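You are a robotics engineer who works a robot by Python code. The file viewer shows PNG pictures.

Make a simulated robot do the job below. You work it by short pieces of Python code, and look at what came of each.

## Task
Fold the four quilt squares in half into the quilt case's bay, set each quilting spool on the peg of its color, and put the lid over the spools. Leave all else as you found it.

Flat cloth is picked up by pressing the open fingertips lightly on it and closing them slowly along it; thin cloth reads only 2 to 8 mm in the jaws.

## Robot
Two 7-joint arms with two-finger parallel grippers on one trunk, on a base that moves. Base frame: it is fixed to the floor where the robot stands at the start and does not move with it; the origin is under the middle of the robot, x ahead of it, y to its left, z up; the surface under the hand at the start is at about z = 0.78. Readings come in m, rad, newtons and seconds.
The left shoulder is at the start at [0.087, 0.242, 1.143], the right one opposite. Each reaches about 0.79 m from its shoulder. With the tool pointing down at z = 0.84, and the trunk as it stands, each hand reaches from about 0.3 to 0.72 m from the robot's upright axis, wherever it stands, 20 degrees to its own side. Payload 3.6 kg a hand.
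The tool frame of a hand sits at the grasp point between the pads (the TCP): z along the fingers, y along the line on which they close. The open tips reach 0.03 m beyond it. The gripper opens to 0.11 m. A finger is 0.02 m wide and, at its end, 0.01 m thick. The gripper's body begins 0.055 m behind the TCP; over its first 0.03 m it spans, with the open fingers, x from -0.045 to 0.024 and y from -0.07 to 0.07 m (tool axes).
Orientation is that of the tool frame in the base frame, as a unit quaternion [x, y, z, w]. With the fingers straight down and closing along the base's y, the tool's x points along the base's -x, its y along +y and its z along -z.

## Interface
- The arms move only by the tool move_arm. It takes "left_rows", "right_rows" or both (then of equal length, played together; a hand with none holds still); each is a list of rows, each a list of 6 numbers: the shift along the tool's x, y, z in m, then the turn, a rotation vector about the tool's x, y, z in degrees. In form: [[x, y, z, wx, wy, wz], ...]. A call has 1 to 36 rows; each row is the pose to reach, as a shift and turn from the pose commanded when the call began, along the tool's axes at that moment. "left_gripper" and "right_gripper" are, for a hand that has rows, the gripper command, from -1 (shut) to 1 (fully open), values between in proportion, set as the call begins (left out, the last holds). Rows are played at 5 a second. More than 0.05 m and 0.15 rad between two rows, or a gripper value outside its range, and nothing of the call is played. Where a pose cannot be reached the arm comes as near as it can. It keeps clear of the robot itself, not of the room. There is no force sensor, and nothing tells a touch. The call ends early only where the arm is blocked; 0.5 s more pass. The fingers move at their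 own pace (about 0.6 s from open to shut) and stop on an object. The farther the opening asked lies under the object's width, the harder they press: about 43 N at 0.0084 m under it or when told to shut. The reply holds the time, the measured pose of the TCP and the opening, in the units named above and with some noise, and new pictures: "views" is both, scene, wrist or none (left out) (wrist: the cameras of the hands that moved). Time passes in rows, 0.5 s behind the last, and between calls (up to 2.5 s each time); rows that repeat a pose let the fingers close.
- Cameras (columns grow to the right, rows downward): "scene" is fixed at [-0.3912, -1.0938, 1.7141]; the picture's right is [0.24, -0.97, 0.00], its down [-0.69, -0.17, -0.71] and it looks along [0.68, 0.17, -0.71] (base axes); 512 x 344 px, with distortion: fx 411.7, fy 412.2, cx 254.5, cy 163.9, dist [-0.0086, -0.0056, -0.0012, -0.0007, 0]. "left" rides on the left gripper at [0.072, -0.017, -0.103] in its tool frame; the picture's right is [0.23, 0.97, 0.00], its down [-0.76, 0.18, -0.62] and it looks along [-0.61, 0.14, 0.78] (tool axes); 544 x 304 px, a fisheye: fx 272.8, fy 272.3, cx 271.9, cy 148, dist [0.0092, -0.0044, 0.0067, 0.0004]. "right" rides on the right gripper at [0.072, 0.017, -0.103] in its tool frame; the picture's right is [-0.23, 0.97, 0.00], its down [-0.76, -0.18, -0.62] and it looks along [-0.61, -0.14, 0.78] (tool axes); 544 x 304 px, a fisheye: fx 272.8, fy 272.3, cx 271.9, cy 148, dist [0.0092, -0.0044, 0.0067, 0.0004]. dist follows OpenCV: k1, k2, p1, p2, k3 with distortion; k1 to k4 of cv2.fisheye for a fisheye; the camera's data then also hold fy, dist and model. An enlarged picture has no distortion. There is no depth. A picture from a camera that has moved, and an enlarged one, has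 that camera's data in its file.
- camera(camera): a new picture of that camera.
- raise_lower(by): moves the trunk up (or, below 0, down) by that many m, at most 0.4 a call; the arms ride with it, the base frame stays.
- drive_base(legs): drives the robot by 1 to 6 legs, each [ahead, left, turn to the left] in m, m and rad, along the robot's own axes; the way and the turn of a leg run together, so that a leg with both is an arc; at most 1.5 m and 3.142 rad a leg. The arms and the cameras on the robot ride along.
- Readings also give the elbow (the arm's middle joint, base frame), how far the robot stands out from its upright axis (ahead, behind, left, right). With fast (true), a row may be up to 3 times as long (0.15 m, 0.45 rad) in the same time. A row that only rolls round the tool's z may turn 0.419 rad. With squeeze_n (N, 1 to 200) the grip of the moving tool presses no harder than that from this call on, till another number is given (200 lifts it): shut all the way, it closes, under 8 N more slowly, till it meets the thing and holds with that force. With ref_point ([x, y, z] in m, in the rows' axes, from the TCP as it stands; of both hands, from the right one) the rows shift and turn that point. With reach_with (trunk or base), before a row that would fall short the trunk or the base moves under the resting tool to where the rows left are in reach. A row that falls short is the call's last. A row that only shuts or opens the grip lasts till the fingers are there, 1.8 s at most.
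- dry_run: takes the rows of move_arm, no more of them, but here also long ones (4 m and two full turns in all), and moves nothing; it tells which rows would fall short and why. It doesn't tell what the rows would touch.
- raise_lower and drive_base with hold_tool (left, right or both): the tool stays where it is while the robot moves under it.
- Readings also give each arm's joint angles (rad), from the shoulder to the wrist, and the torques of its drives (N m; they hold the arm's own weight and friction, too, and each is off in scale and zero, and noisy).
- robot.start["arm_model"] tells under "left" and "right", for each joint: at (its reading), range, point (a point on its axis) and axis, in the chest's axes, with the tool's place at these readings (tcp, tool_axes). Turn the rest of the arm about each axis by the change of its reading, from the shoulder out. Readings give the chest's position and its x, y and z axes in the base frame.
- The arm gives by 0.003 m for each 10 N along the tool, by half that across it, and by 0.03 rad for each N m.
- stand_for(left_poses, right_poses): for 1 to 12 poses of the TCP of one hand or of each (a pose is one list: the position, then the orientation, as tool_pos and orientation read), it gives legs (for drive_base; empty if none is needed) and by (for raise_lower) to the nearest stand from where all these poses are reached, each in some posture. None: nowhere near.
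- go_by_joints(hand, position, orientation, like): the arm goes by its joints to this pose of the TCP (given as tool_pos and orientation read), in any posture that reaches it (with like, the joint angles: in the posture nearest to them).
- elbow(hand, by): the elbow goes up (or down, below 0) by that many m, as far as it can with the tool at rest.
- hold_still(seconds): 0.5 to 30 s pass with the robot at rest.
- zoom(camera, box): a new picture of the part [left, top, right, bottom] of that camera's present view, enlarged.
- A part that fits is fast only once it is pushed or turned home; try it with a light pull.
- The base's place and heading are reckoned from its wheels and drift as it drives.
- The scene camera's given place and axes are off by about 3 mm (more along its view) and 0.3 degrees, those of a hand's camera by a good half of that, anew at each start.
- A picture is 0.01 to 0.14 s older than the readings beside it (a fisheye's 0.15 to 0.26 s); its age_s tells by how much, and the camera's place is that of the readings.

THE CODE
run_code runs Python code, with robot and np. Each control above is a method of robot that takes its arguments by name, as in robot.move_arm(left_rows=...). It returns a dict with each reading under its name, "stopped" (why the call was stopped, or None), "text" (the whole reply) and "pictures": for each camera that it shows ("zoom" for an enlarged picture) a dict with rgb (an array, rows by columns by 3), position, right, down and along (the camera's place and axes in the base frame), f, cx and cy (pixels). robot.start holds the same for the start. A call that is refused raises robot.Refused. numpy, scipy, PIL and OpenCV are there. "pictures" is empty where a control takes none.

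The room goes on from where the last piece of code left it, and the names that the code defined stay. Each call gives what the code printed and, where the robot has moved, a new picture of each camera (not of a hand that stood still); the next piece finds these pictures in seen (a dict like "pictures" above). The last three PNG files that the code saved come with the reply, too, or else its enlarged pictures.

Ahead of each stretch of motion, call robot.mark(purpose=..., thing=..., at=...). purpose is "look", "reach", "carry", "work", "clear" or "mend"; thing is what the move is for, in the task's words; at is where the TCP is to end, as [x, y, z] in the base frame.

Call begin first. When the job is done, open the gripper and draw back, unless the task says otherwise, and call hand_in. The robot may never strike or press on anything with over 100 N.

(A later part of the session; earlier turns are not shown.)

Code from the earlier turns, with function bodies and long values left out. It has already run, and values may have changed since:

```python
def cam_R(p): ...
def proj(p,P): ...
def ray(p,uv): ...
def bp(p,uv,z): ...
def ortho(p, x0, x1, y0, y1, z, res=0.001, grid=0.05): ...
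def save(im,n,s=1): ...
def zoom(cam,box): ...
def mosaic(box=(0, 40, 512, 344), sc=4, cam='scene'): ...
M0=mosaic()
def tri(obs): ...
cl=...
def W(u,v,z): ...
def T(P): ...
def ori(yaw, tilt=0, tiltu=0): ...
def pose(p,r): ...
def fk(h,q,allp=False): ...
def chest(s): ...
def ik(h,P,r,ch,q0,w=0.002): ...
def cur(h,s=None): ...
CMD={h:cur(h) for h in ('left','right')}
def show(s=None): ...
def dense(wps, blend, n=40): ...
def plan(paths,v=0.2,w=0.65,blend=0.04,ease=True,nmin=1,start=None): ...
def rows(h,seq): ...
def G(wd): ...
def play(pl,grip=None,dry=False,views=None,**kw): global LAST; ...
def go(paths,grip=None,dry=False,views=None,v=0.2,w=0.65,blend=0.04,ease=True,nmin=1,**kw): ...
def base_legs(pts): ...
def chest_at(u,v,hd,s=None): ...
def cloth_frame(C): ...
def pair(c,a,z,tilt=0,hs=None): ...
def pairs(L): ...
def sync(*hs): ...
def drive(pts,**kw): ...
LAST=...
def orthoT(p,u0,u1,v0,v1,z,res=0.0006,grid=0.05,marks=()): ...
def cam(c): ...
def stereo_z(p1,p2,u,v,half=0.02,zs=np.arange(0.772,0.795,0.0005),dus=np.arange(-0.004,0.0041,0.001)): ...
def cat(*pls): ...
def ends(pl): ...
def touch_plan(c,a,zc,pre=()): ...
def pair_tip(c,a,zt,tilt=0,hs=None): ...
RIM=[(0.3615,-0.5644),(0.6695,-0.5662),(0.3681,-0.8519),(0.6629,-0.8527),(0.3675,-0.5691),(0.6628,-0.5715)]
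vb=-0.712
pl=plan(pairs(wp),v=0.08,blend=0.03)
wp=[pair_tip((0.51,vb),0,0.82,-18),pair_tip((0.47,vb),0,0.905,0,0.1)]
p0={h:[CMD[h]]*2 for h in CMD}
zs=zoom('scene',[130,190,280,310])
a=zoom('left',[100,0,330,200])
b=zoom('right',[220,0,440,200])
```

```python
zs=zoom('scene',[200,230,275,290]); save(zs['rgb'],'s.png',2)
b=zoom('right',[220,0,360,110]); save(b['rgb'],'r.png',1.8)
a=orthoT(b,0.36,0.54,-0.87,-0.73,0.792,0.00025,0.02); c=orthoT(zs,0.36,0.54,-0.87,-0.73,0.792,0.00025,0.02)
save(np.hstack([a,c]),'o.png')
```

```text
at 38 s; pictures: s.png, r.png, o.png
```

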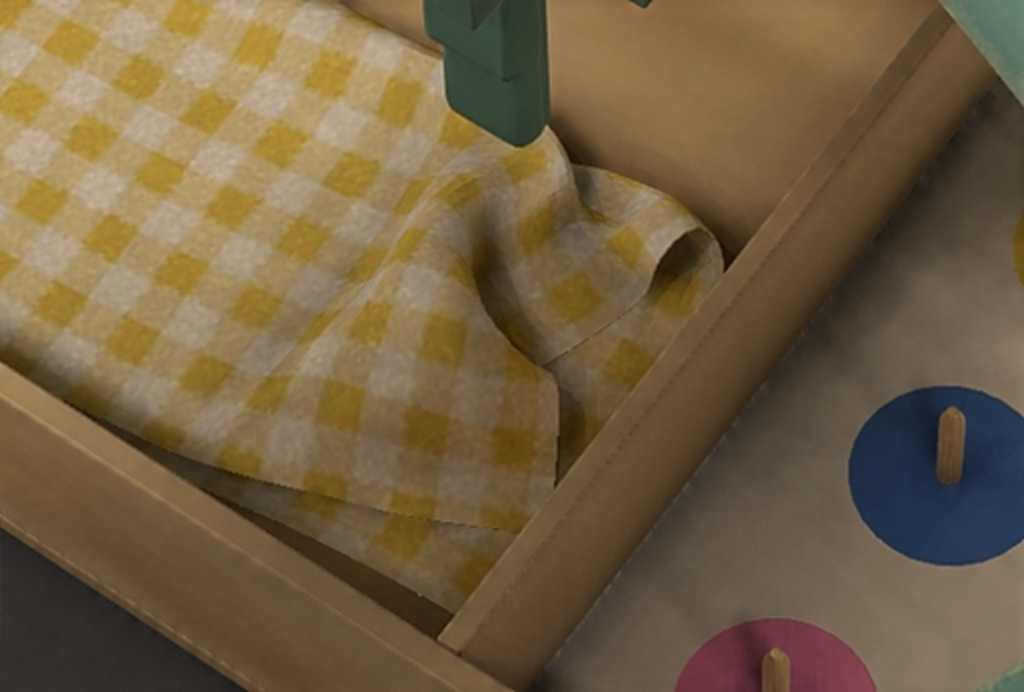

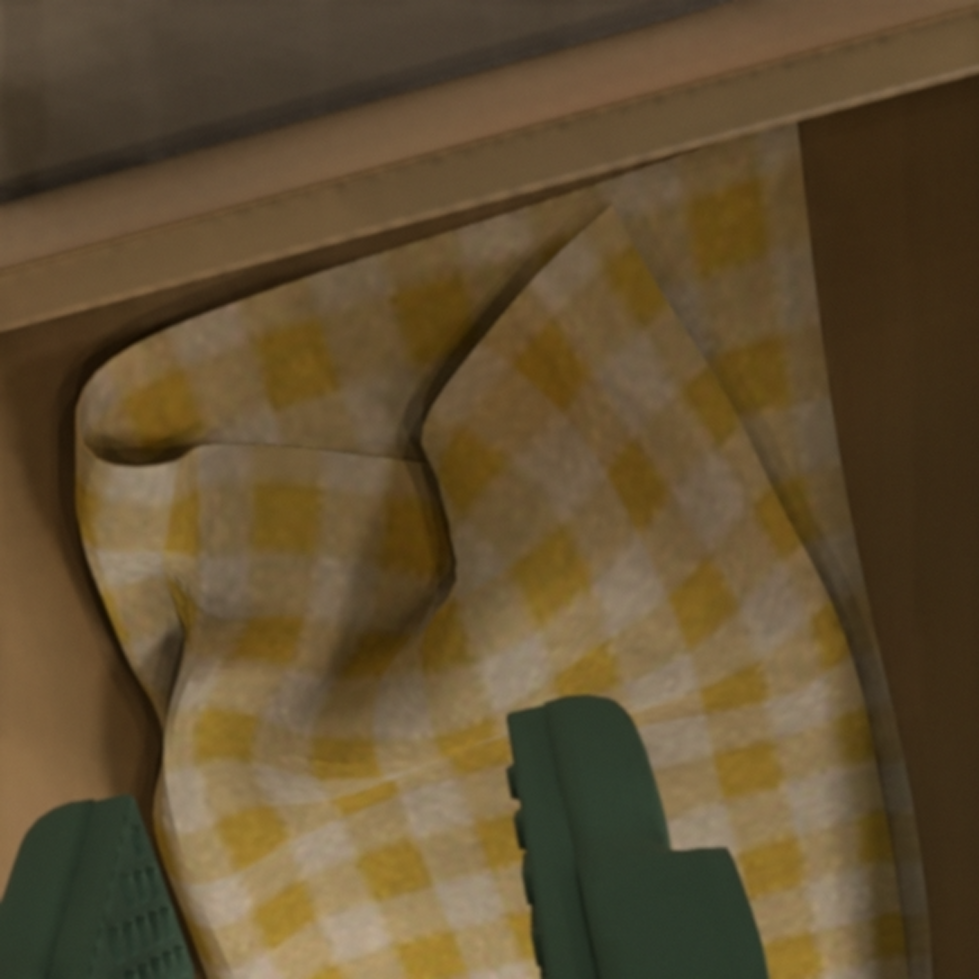

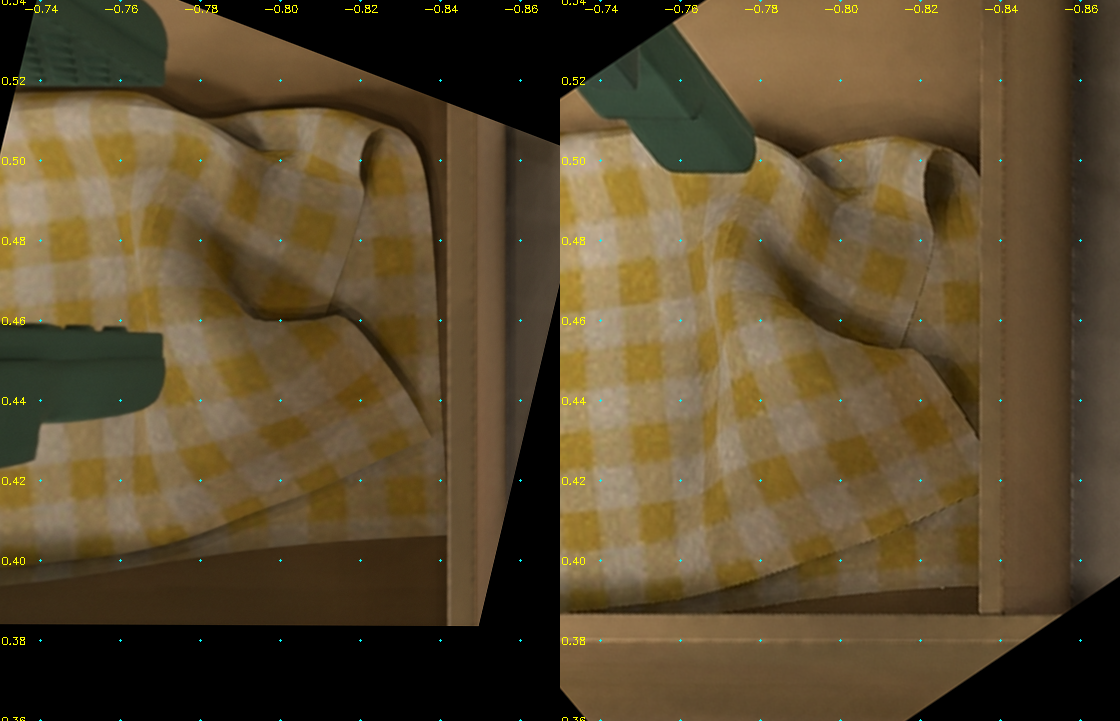

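```python
pL,pR=cam('left'),cam('right')
zl=zoom('left',[150,0,350,200]); zr_=zoom('right',[220,0,420,200])
a=orthoT(zl,0.36,0.54,-0.87,-0.57,0.792,0.0006); b=orthoT(zr_,0.36,0.54,-0.87,-0.57,0.792,0.0006)
save(np.vstack([a,b]),'o.png',1.5)
for u,v in [(0.49,-0.70),(0.49,-0.73),(0.415,-0.66),(0.415,-0.72)]: print(u,v,stereo_z(zl,zr_,u,v,zs=np.arange(0.782,0.80,0.0005)))
```

```text
0.49 -0.7 (np.float64(0.82), np.float64(0.7905), np.float64(0.001))
0.49 -0.73 (np.float64(0.69), np.float64(0.791), np.float64(0.001))
0.415 -0.66 (np.float64(0.19), np.float64(0.8), np.float64(-0.004))
0.415 -0.72 (np.float64(0.91), np.float64(0.7895), np.float64(0.0))
at 38 s; pictures: o.png
```

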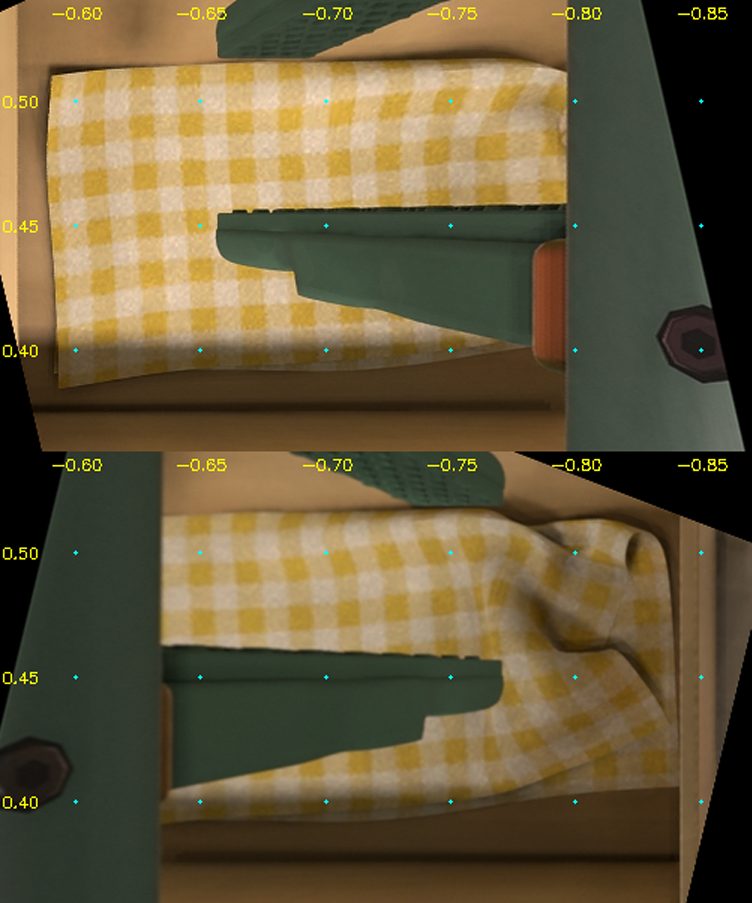

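```python
sync('right')
rr=ori(-90)
robot.mark(purpose='mend',thing='yellow quilt square',at=W(0.405,-0.818,0.82).tolist())
p1=plan({'right':[(W(0.44,-0.817,0.88),rr),(W(0.44,-0.817,0.83),rr)]},v=0.15)
p2=plan({'right':[(W(0.44,-0.817,0.8195),rr)]},v=0.03,ease=False,start=ends(p1))
r=play(cat(p1,p2),grip=G(0.004)); show()
```

```text
left T [ 0.4703 -0.6125  0.9346] cmd-meas mm [-0.3  0.5  0.4] yaw 90.0 z [ 0.002  0.003 -1.   ] w 0.0318 q [ 1.64  0.56 -1.48  1.78  2.13 -1.99  0.32]
right T [ 0.4384 -0.815   0.8195] cmd-meas mm [ 1.6 -2.   0. ] yaw -89.8 z [ 0.002 -0.001 -1.   ] w 0.0038 q [ 1.42  0.44 -1.58  1.74  1.8  -1.78  0.27]
t 39.6 base [-0.027  -0.7249] -1.1 stopped None
at 40 s; pictures: scene, right
```

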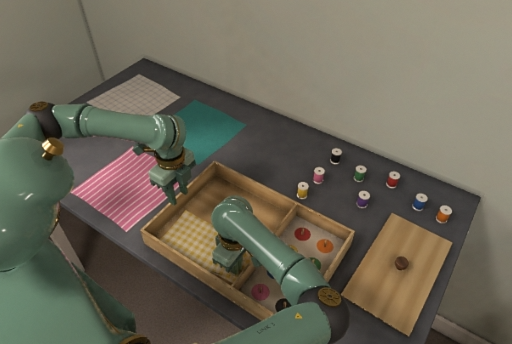

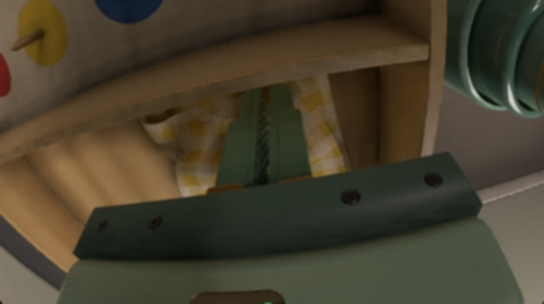

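```python
print(LAST['right_joint torques'])
p1=plan({'right':[(W(0.44,-0.817,0.817),rr)]},v=0.02,ease=False)
p2=plan({'right':[(W(0.407,-0.819,0.817),rr)]},v=0.035,start=ends(p1))
r=play(cat(p1,p2)); show(); print(LAST['right_joint torques'])
b=zoom('right',[130,20,400,200])
```

```text
[16.39, -0.05, 5.78, 1.55, -0.01, -0.07, -0.01]
left T [ 0.4702 -0.6124  0.9347] cmd-meas mm [-0.2  0.4  0.3] yaw 90.0 z [ 0.002  0.003 -1.   ] w 0.0318 q [ 1.64  0.56 -1.48  1.78  2.13 -1.99  0.32]
right T [ 0.4051 -0.8169  0.8192] cmd-meas mm [ 1.9 -2.1 -2.2] yaw -90.0 z [ 0.004  0.002 -1.   ] w 0.0035 q [ 1.42  0.48 -1.61  1.88  1.77 -1.78  0.38]
t 41.6 base [-0.027  -0.7249] -1.1 stopped None
[13.33, -0.03, 3.94, 1.84, 0.5, 0.13, -0.04]
at 42 s; pictures: scene, right, 111_zoom.png
```

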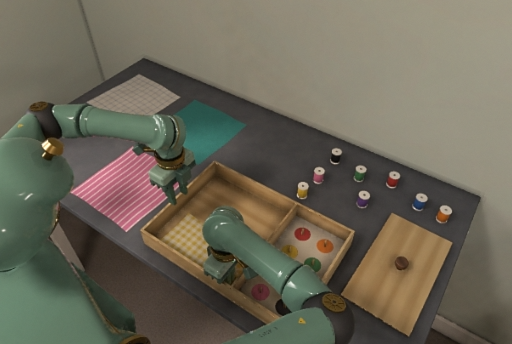

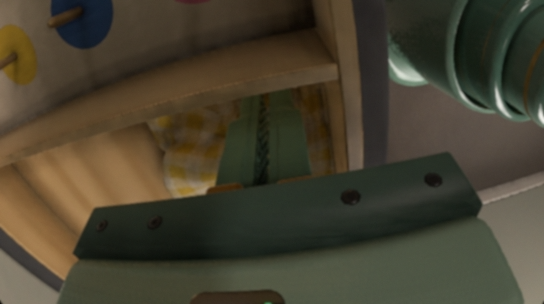

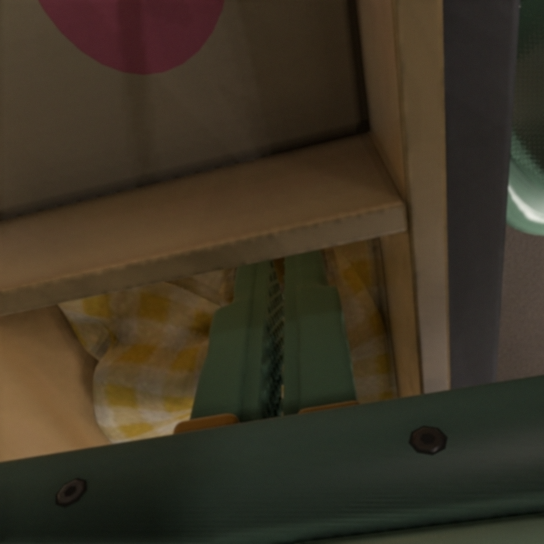

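```python
robot.mark(purpose='clear',thing='yellow quilt square',at=W(0.47,-0.812,0.935).tolist())
r=go({'right':[(W(0.409,-0.819,0.86),rr),(W(0.47,-0.812,0.935),rr)]},v=0.15); show()
zs=zoom('scene',[190,225,275,290]); save(zs['rgb'],'s.png',2)
b=zoom('right',[220,0,390,130])
a=orthoT(b,0.36,0.54,-0.87,-0.73,0.792,0.00025,0.02); c=orthoT(zs,0.36,0.54,-0.87,-0.73,0.792,0.00025,0.02)
save(np.hstack([a,c]),'o.png')
```

```text
left T [ 0.4704 -0.6126  0.9346] cmd-meas mm [-0.4  0.6  0.4] yaw 90.0 z [ 0.002  0.003 -1.   ] w 0.0318 q [ 1.64  0.56 -1.48  1.78  2.13 -1.99  0.32]
right T [ 0.4676 -0.8104  0.9348] cmd-meas mm [ 2.4 -1.6  0.2] yaw -89.8 z [ 0.002 -0.001 -1.   ] w 0.0036 q [ 1.67  0.42 -1.52  1.71  2.13 -1.95  0.33]
t 43.6 base [-0.027  -0.7249] -1.1 stopped None
at 44 s; pictures: scene, right, s.png, o.png
```

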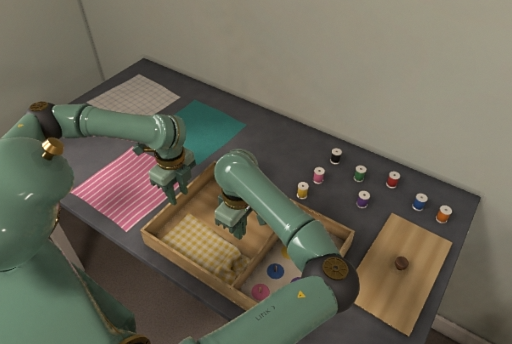

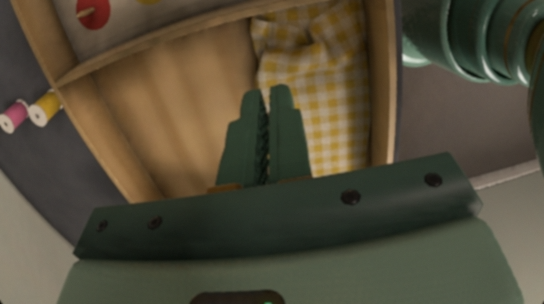

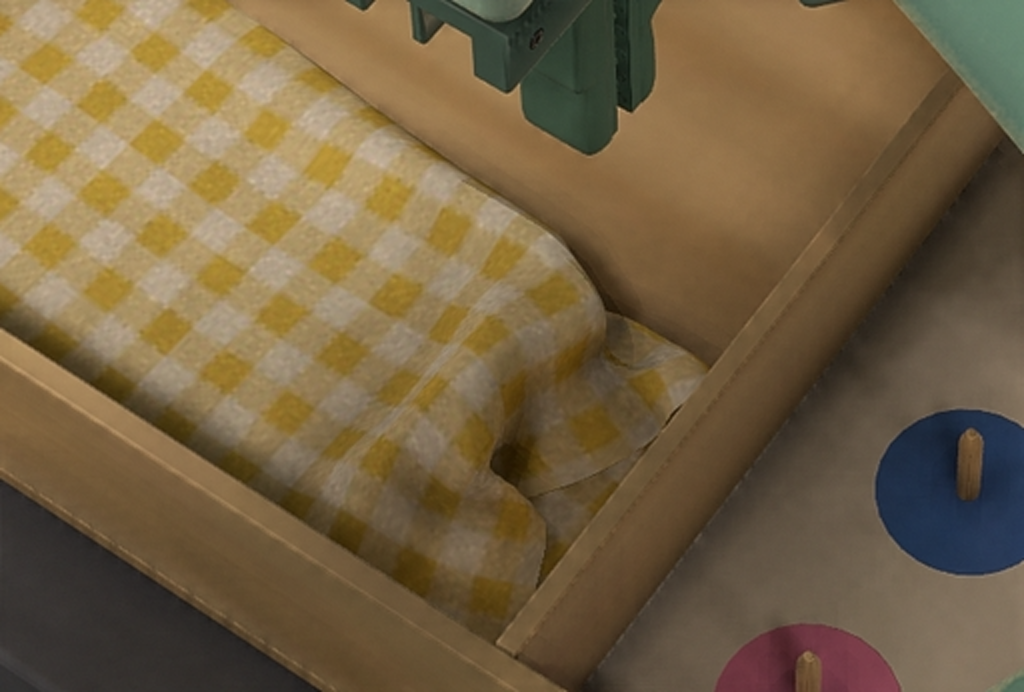

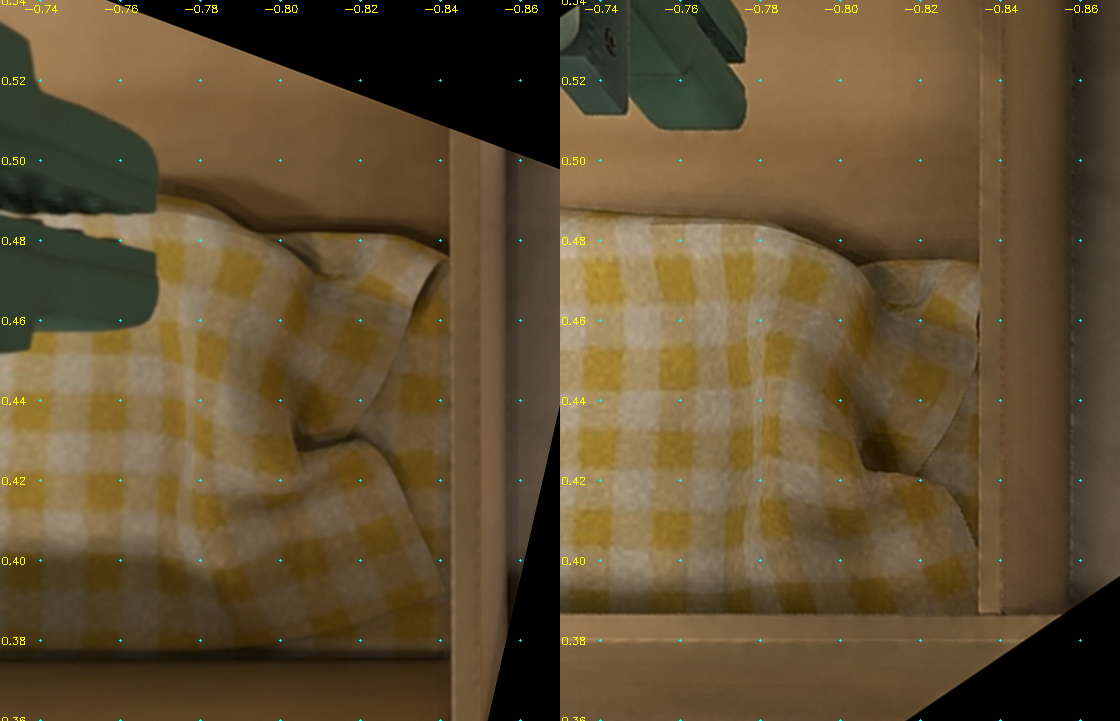

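```python
cP,aP=cloth_frame(T(bp(M0,cl['pink'],0.78))); print(cP,aP)
HS=0.1
robot.mark(purpose='reach',thing='pink quilt square',at=pair(cP+[0.007,0.001],aP,0.81)['right'][0].tolist())
r=drive([(0.0,-0.375,-2.0)]); show()
pL,pR=cam('left'),cam('right')
CP=T(bp(M0,cl['pink'],0.78))
a=orthoT(pL,0.33,0.67,-0.54,-0.21,0.779,marks=CP); b=orthoT(pR,0.33,0.67,-0.54,-0.21,0.779,marks=CP)
save(np.hstack([a,b]),'o.png')
```

```text
[ 0.4885 -0.3772] -1.690721402630496
left T [ 0.4996 -0.2728  0.9352] cmd-meas mm [0. 0. 0.] yaw 89.1 z [ 0.001  0.004 -1.   ] w 0.0318 q [ 1.64  0.56 -1.48  1.78  2.13 -1.99  0.32]
right T [ 0.4905 -0.4711  0.9345] cmd-meas mm [0. 0. 0.] yaw -90.9 z [ 0.    -0.003 -1.   ] w 0.0036 q [ 1.67  0.42 -1.52  1.71  2.13 -1.95  0.33]
t 46.2 base [ 0.0018 -0.3824] -2.5 stopped None
at 46 s; pictures: scene, right, left, o.png
```

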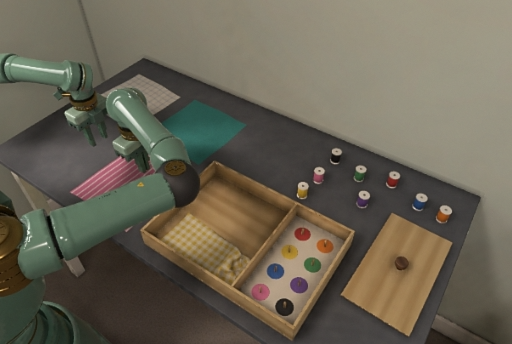

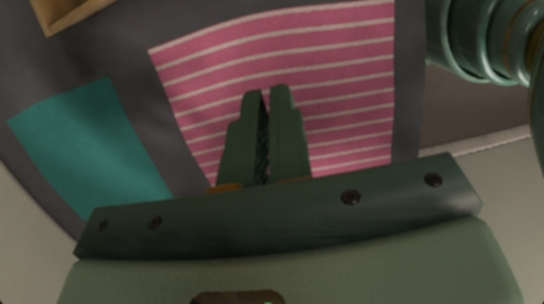

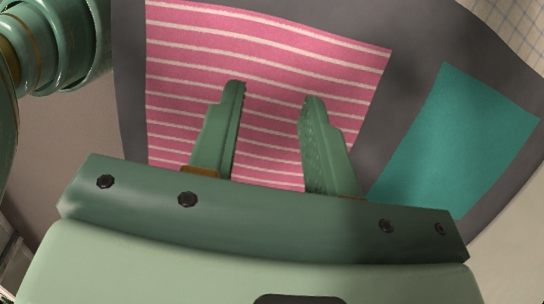

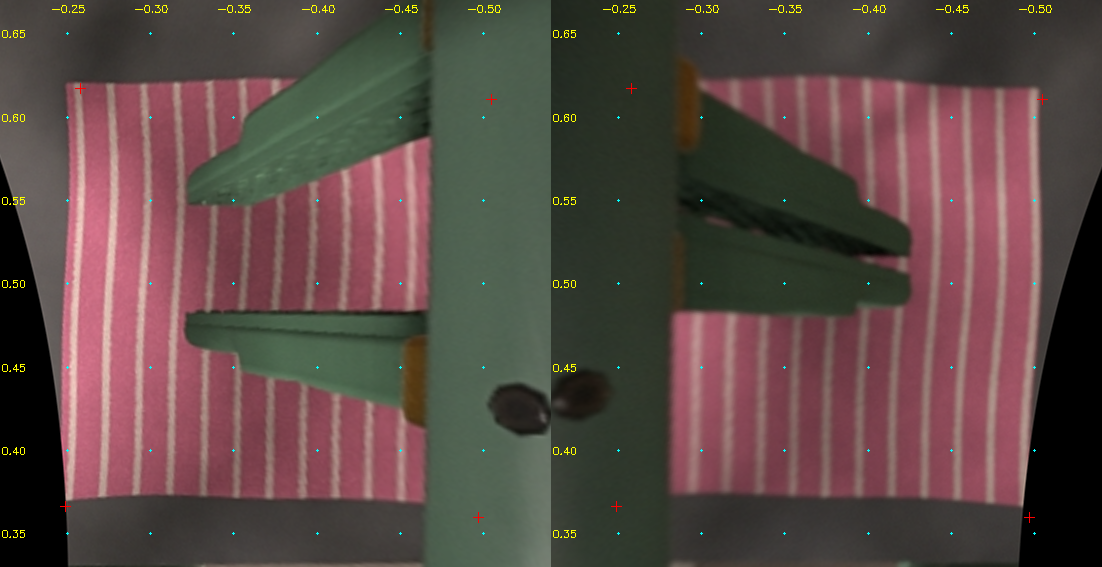

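```python
cP,aP=np.array([0.4945,-0.375]),-1.0; HS=0.098
r=play(touch_plan(cP,aP,0.8085),grip=G(0.034)); show()
def close_slow(lag=0.003,n=12):
    pl={}
    for h in ('left','right'):
        p,q=CMD[h]; p=p.copy(); zc=min(cur(h)[0][2],0.8116); p[2]=zc-lag; pl[h]=[(p,q)]*n
    return play(pl,grip=-1,squeeze_n=7.5)
lags=[cur(h)[0][2]-CMD[h][0][2] for h in ('left','right')]
if min(lags)>0.0015:
    robot.mark(purpose='work',thing='pink quilt square',at=cur('right')[0].tolist())
    r=close_slow(); show()
a=zoom('left',[150,0,400,200]); b=zoom('right',[150,0,400,200])
save(np.hstack([a['rgb'],b['rgb']]),'z.png')
```

```text
left T [ 0.4947 -0.2785  0.8116] cmd-meas mm [ 1.5  1.5 -3.1] yaw 89.0 z [ 0.002 -0.001 -1.   ] w 0.0339 q [ 1.36  0.52 -1.5   1.68  1.77 -1.79  0.17]
right T [ 0.4927 -0.4715  0.8111] cmd-meas mm [ 0.1 -1.5 -2.6] yaw -90.9 z [ 0.003 -0.002 -1.   ] w 0.0336 q [ 1.4   0.39 -1.55  1.59  1.78 -1.76  0.17]
t 48.1 base [ 0.0018 -0.3827] -2.5 stopped None
left T [ 0.4944 -0.279   0.8116] cmd-meas mm [ 1.9  2.  -3. ] yaw 89.1 z [ 0.005 -0.003 -1.   ] w 0.0021 q [ 1.36  0.52 -1.5   1.69  1.77 -1.78  0.17]
right T [ 0.4932 -0.4715  0.8111] cmd-meas mm [-0.4 -1.5 -3. ] yaw -90.9 z [ 0.    -0.003 -1.   ] w 0.0018 q [ 1.4   0.39 -1.55  1.58  1.79 -1.76  0.17]
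t 52.9 base [ 0.0018 -0.3828] -2.5 stopped None
at 53 s; pictures: scene, right, left, z.png
```

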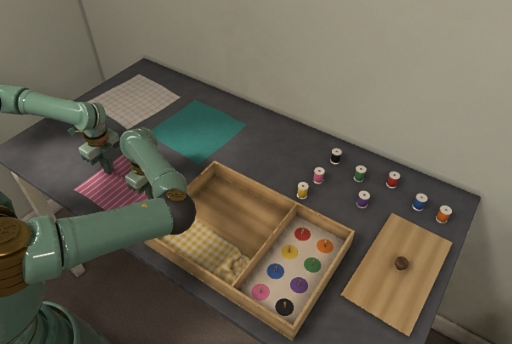

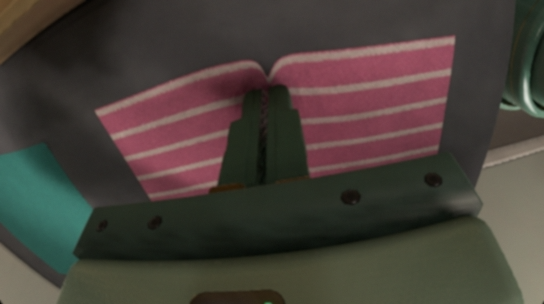

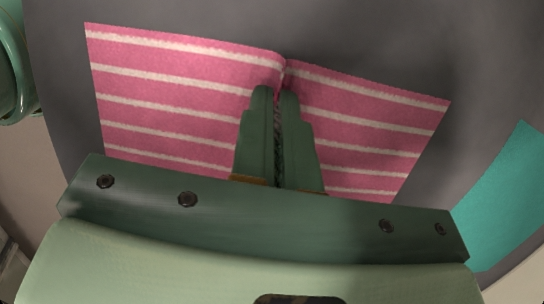

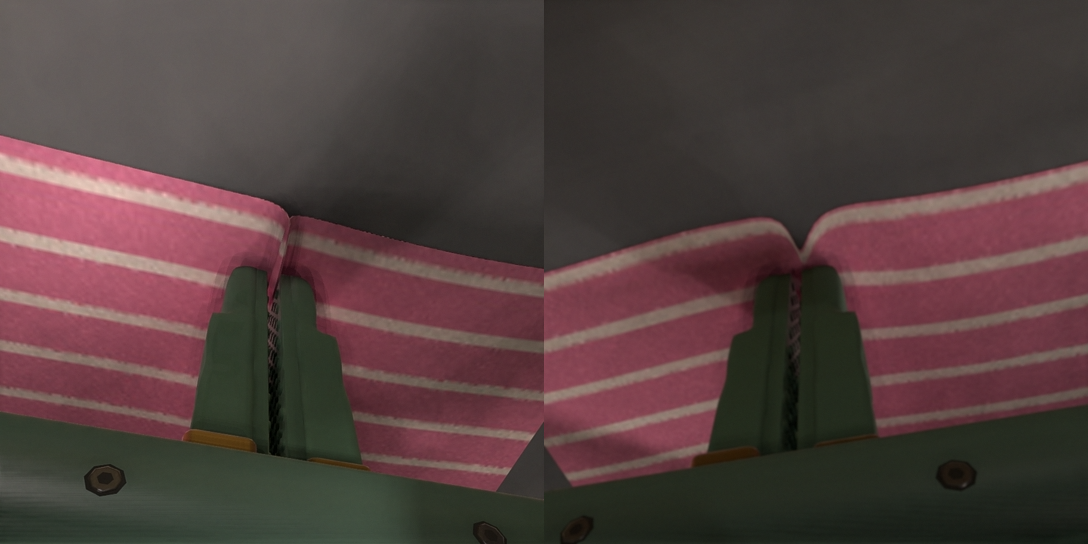

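```python
robot.mark(purpose='work',thing='pink quilt square',at=pair((0.33,-0.397),-2.5,0.955)['right'][0].tolist())
p0={h:[CMD[h]]*1 for h in CMD}
p1=plan(pairs([pair(cP,aP,0.826)]),v=0.045,ease=False)
p2=plan(pairs([pair(cP,aP,0.955),pair((0.33,-0.397),-2.5,0.955)]),v=0.13,blend=0.05,start=ends(p1))
r=play(cat(p0,p1,p2),grip=-1,squeeze_n=20); show()
if min(LAST['left_width'],LAST['right_width'])>0.001:
    robot.mark(purpose='carry',thing='pink quilt square',at=pair((0.315,-0.712),0,0.955)['right'][0].tolist())
    r=drive([(-0.012,-0.705,0)]); show()
    pL,pR=cam('left'),cam('right')
    a=orthoT(pL,0.28,0.72,-0.92,-0.52,0.843,0.0007,marks=RIM); b=orthoT(pR,0.28,0.72,-0.92,-0.52,0.843,0.0007,marks=RIM)
    save(np.hstack([a,b]),'o.png')
    zs=zoom('scene',[110,200,260,330]); save(zs['rgb'],'s.png',2)
```

```text
left T [ 0.3342 -0.3001  0.9537] cmd-meas mm [0.1 1.  1.3] yaw 87.7 z [ 0.  0. -1.] w 0.0016 q [ 1.78  0.54 -1.59  2.35  2.19 -1.89  0.85]
right T [ 0.3264 -0.4947  0.9538] cmd-meas mm [-0.7 -0.2  1.2] yaw -92.4 z [ 0.004  0.005 -1.   ] w 0.0016 q [ 1.8   0.59 -1.61  2.38  2.18 -1.86  0.81]
t 56.6 base [ 0.0018 -0.3828] -2.5 stopped None
left T [ 0.3175 -0.6147  0.9556] cmd-meas mm [0. 0. 0.] yaw 90.0 z [-0.001 -0.002 -1.   ] w 0.0016 q [ 1.78  0.54 -1.59  2.35  2.19 -1.89  0.84]
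right T [ 0.3174 -0.8097  0.9544] cmd-meas mm [0. 0. 0.] yaw -90.2 z [ 0.001  0.002 -1.   ] w 0.0016 q [ 1.8   0.59 -1.61  2.38  2.17 -1.86  0.81]
t 59.1 base [-0.0095 -0.7067] 0.1 stopped None
at 60 s; pictures: scene, right, left, o.png, s.png
```

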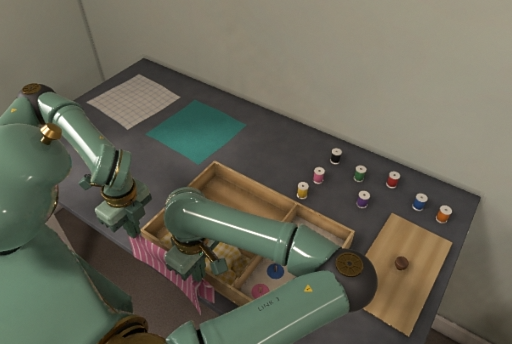

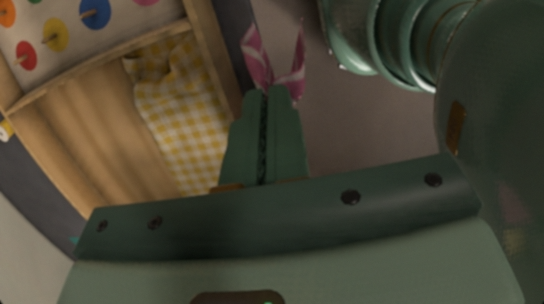

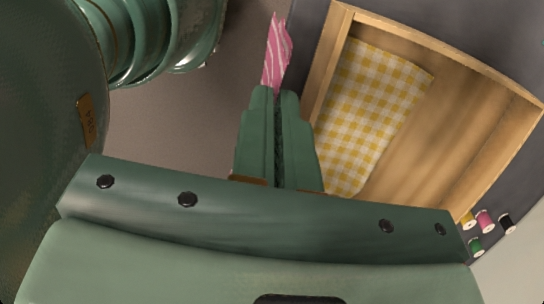

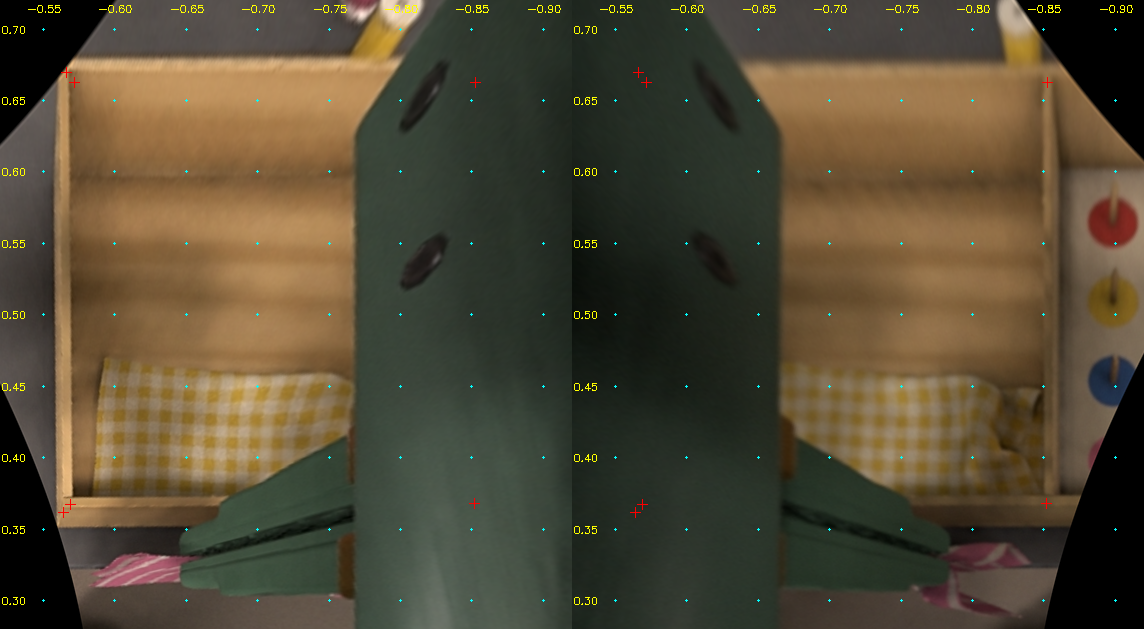

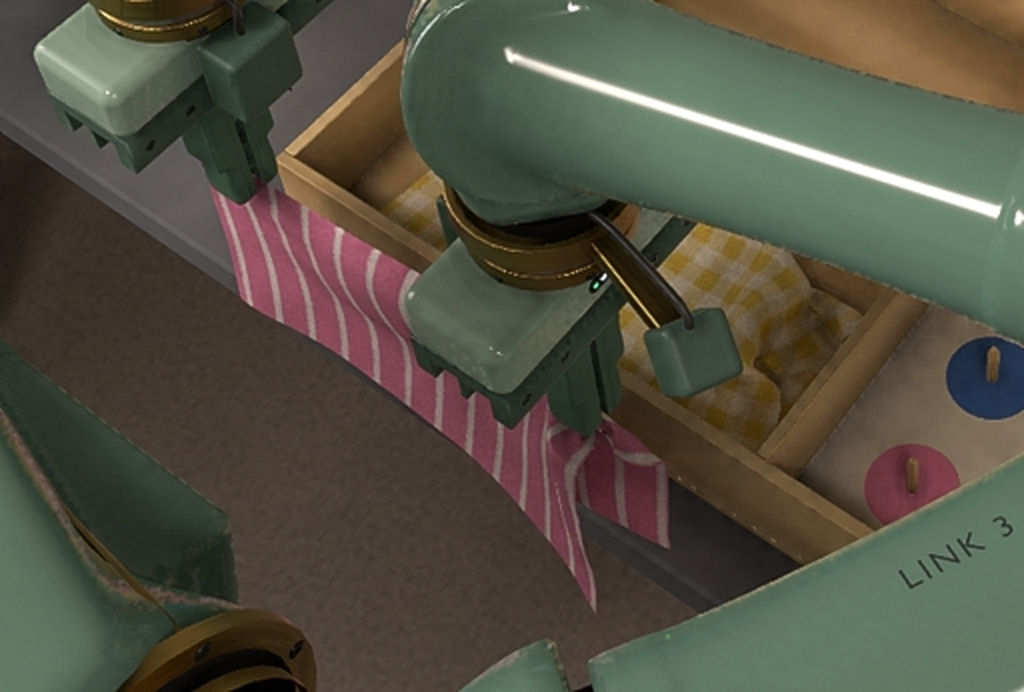

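```python
zs=zoom('scene',[170,265,230,322]); save(zs['rgb'],'s.png',2)
a=zoom('left',[220,0,340,120]);b=zoom('right',[210,0,330,120]); save(np.hstack([a['rgb'],b['rgb']]),'z.png')
```

```text
at 60 s; pictures: s.png, z.png
```

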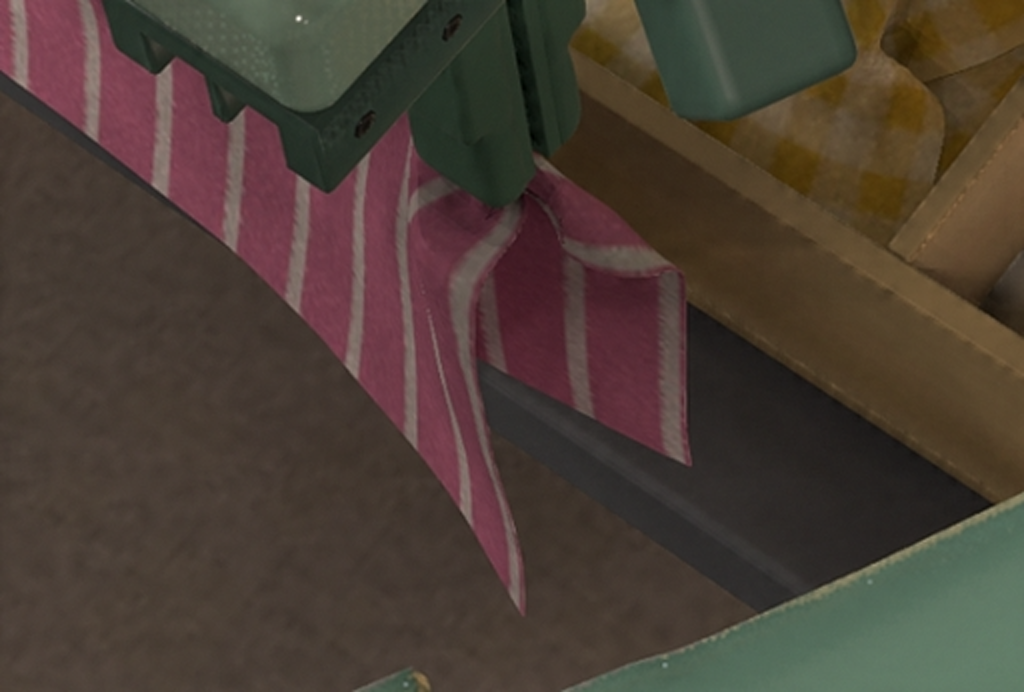

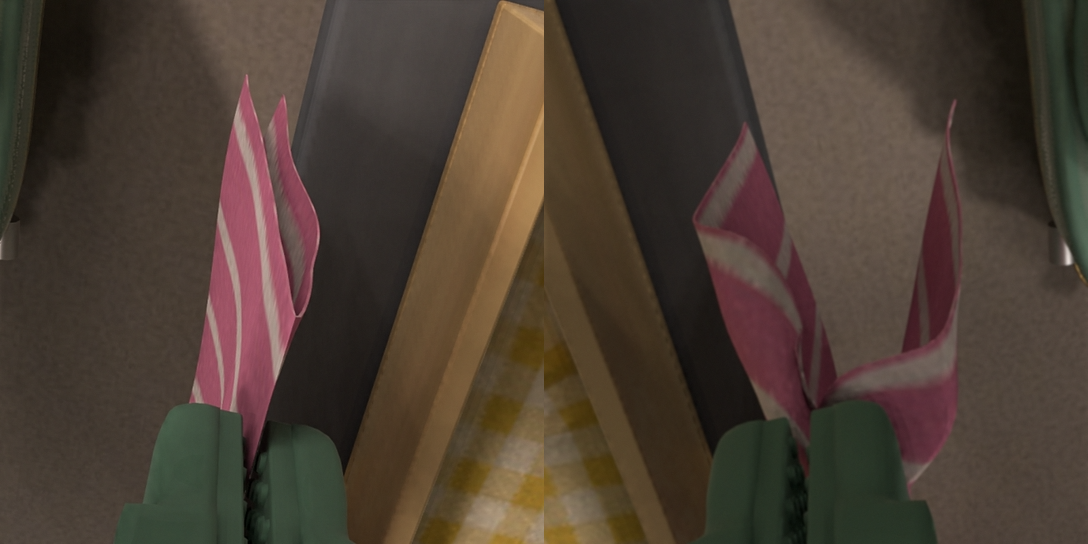

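```python
vb=-0.710
wp=[pair_tip((0.335,vb),0,0.905,0),pair_tip((0.385,vb),0,0.88,-8),pair_tip((0.44,vb),0,0.852,-15),pair_tip((0.472,vb),0,0.825,-20),pair_tip((0.494,vb),0,0.807,-20)]
pl=plan(pairs(wp),v=0.08,blend=0.03)
robot.mark(purpose='carry',thing='pink quilt square',at=wp[-1]['right'][0].tolist())
r=play(pl); show()
zs=zoom('scene',[130,190,280,310]); save(zs['rgb'],'s.png',2)
```

```text
left T [ 0.5044 -0.611   0.8346] cmd-meas mm [-0.1 -1.   0.6] yaw 90.1 z [-0.341  0.    -0.94 ] w 0.0016 q [ 1.48  0.28 -1.54  1.18  2.29 -2.01 -0.  ]
right T [ 0.5034 -0.8079  0.8351] cmd-meas mm [ 0.9 -0.1  0.1] yaw -90.0 z [-0.339  0.004 -0.941] w 0.0016 q [ 1.5   0.3  -1.57  1.2   2.3  -1.98 -0.02]
t 63.4 base [-0.0094 -0.7063] 0.0 stopped None
at 63 s; pictures: scene, right, left, s.png
```

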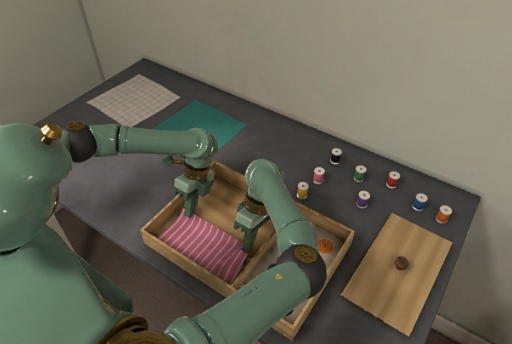

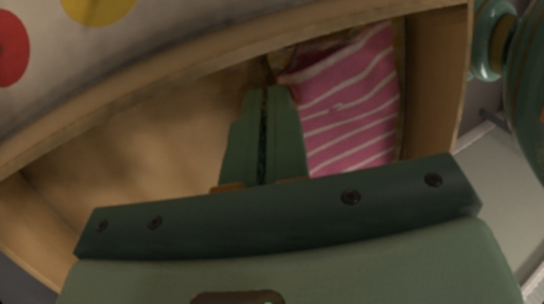

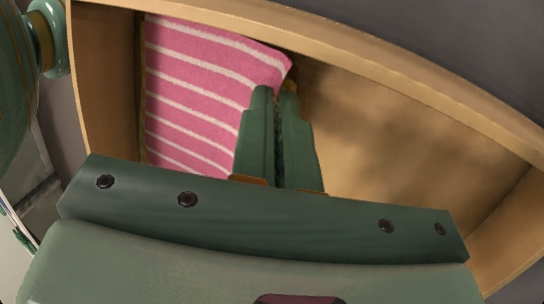

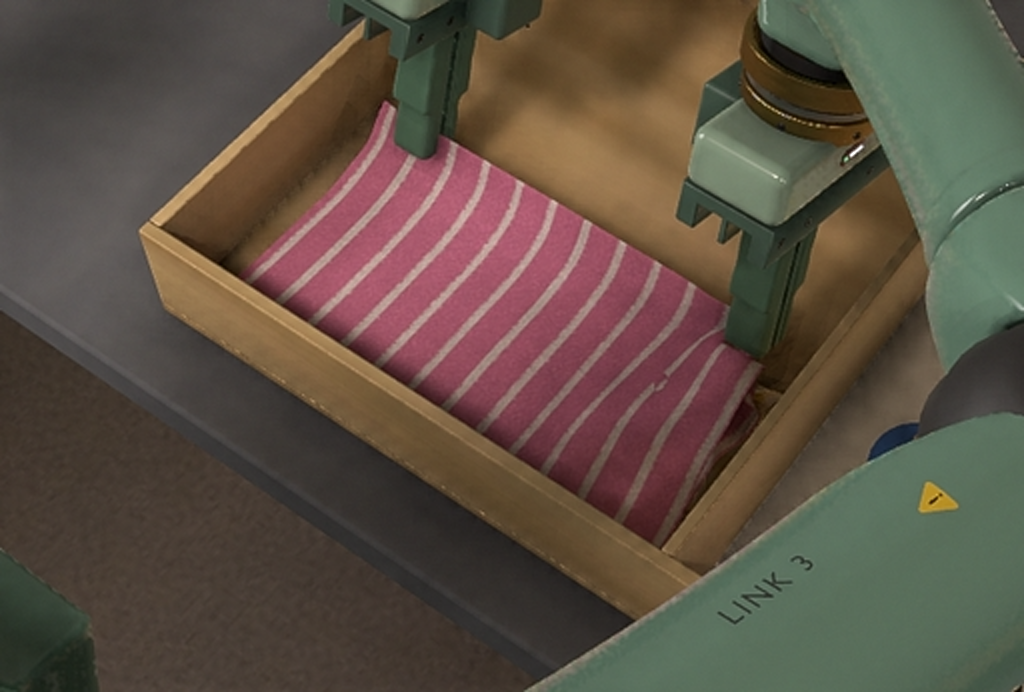

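```python
wp=[pair_tip((0.508,vb),0,0.83,-16),pair_tip((0.58,-0.7063),0,0.905,0)]
robot.mark(purpose='clear',thing='pink quilt square',at=wp[-1]['right'][0].tolist())
p0={h:[CMD[h]]*2 for h in CMD}
r=play(cat(p0,plan(pairs(wp),v=0.13)),grip=G(0.034),squeeze_n=200); show()
zs=zoom('scene',[130,190,280,310]); save(zs['rgb'],'s.png',2)
a=zoom('left',[60,0,330,200]); b=zoom('right',[220,0,480,200])
save(np.hstack([a['rgb'],b['rgb']]),'z.png')
cT,aT=cloth_frame(T(bp(M0,cl['teal'],0.78))); print(cT,aT)
```

```text
left T [ 0.5785 -0.6076  0.9366] cmd-meas mm [ 1.5 -0.7 -1.6] yaw 89.9 z [-0.005  0.003 -1.   ] w 0.0339 q [ 1.66  0.31 -1.46  1.22  2.11 -1.98 -0.02]
right T [ 0.5811 -0.8027  0.9372] cmd-meas mm [-1.1 -1.6 -2.2] yaw -90.0 z [-0.001 -0.002 -1.   ] w 0.0339 q [ 1.68  0.3  -1.5   1.22  2.12 -1.95 -0.02]
t 65.9 base [-0.0094 -0.7063] 0.0 stopped None
[ 0.8026 -0.3789] -2.981667568830017
at 66 s; pictures: scene, right, left, s.png, z.png
```

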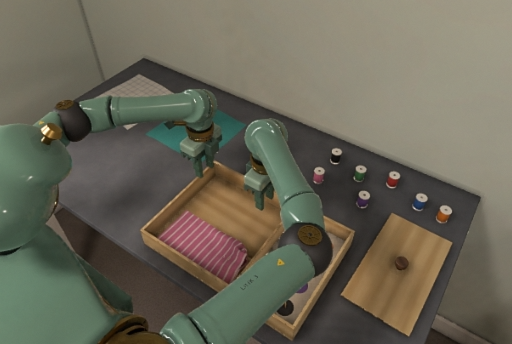

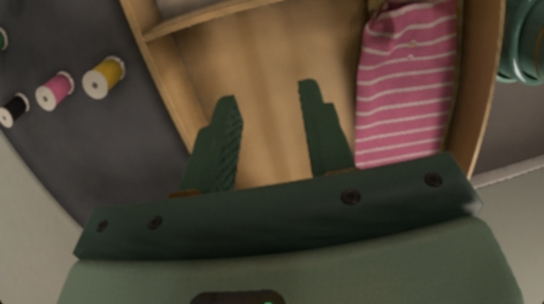

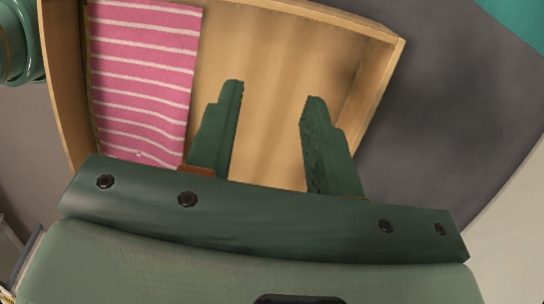

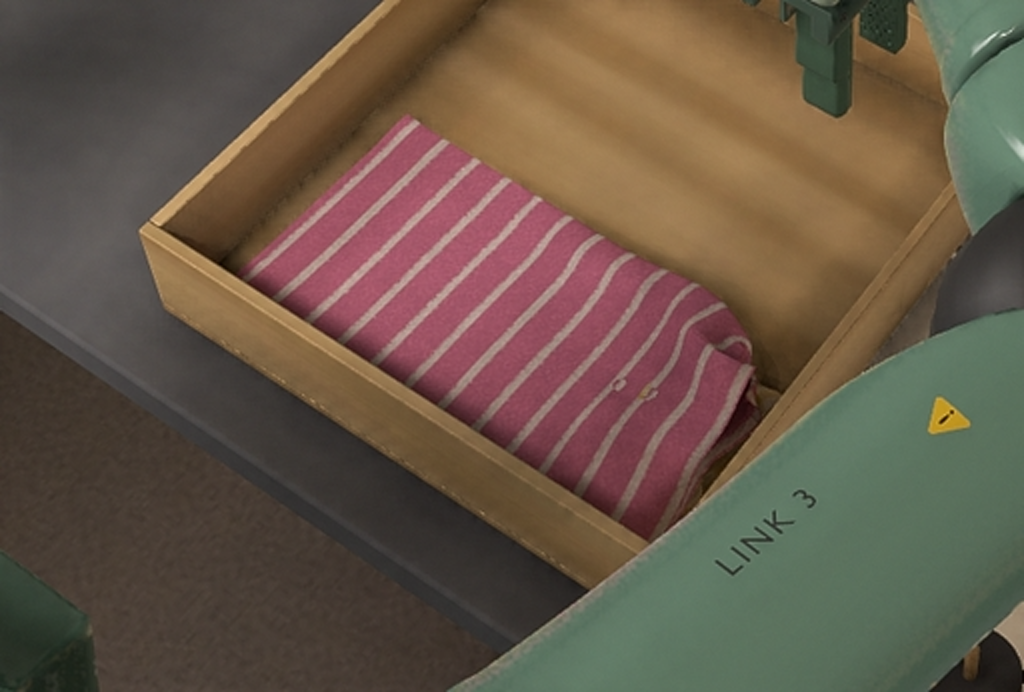

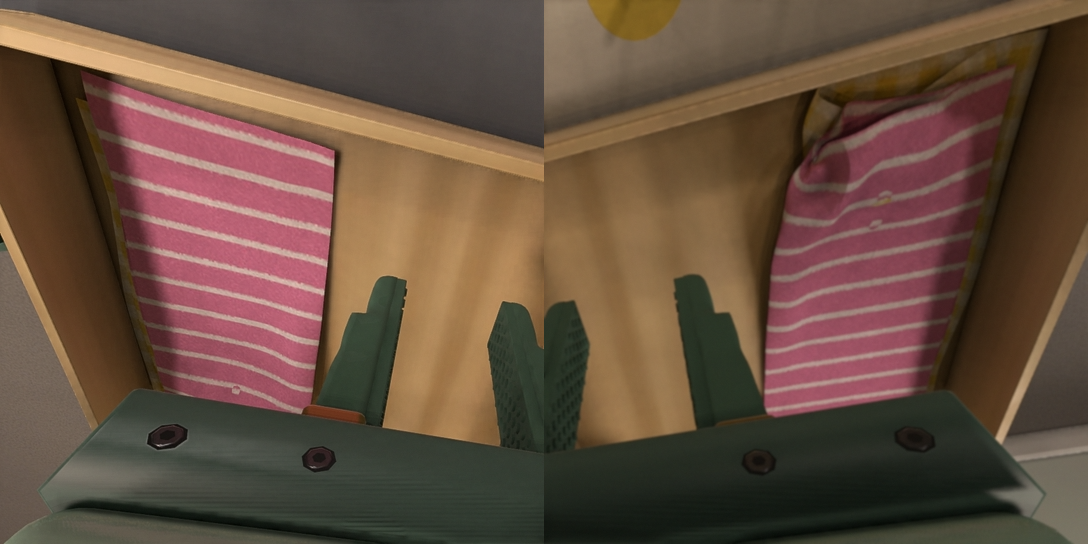

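```python
robot.mark(purpose='reach',thing='teal quilt square',at=pair(cT+[0.006,0.002],aT,0.81)['right'][0].tolist())
r=drive([(0.19,-0.345,-3.0)]); show()
pL,pR=cam('left'),cam('right')
CT=T(bp(M0,cl['teal'],0.78))
a=orthoT(pL,0.64,0.98,-0.54,-0.21,0.779,marks=CT); b=orthoT(pR,0.64,0.98,-0.54,-0.21,0.779,marks=CT)
save(np.hstack([a,b]),'o.png')
```

```text
left T [ 0.7835 -0.2773  0.9351] cmd-meas mm [0. 0. 0.] yaw 86.6 z [-0.004  0.001 -1.   ] w 0.0339 q [ 1.66  0.3  -1.46  1.22  2.11 -1.98 -0.02]
right T [ 0.7721 -0.472   0.936 ] cmd-meas mm [0. 0. 0.] yaw -93.3 z [-0.001 -0.002 -1.   ] w 0.0339 q [ 1.68  0.3  -1.5   1.22  2.12 -1.95 -0.02]
t 69.5 base [ 0.1887 -0.3431] -3.3 stopped None
at 70 s; pictures: scene, right, left, o.png
```

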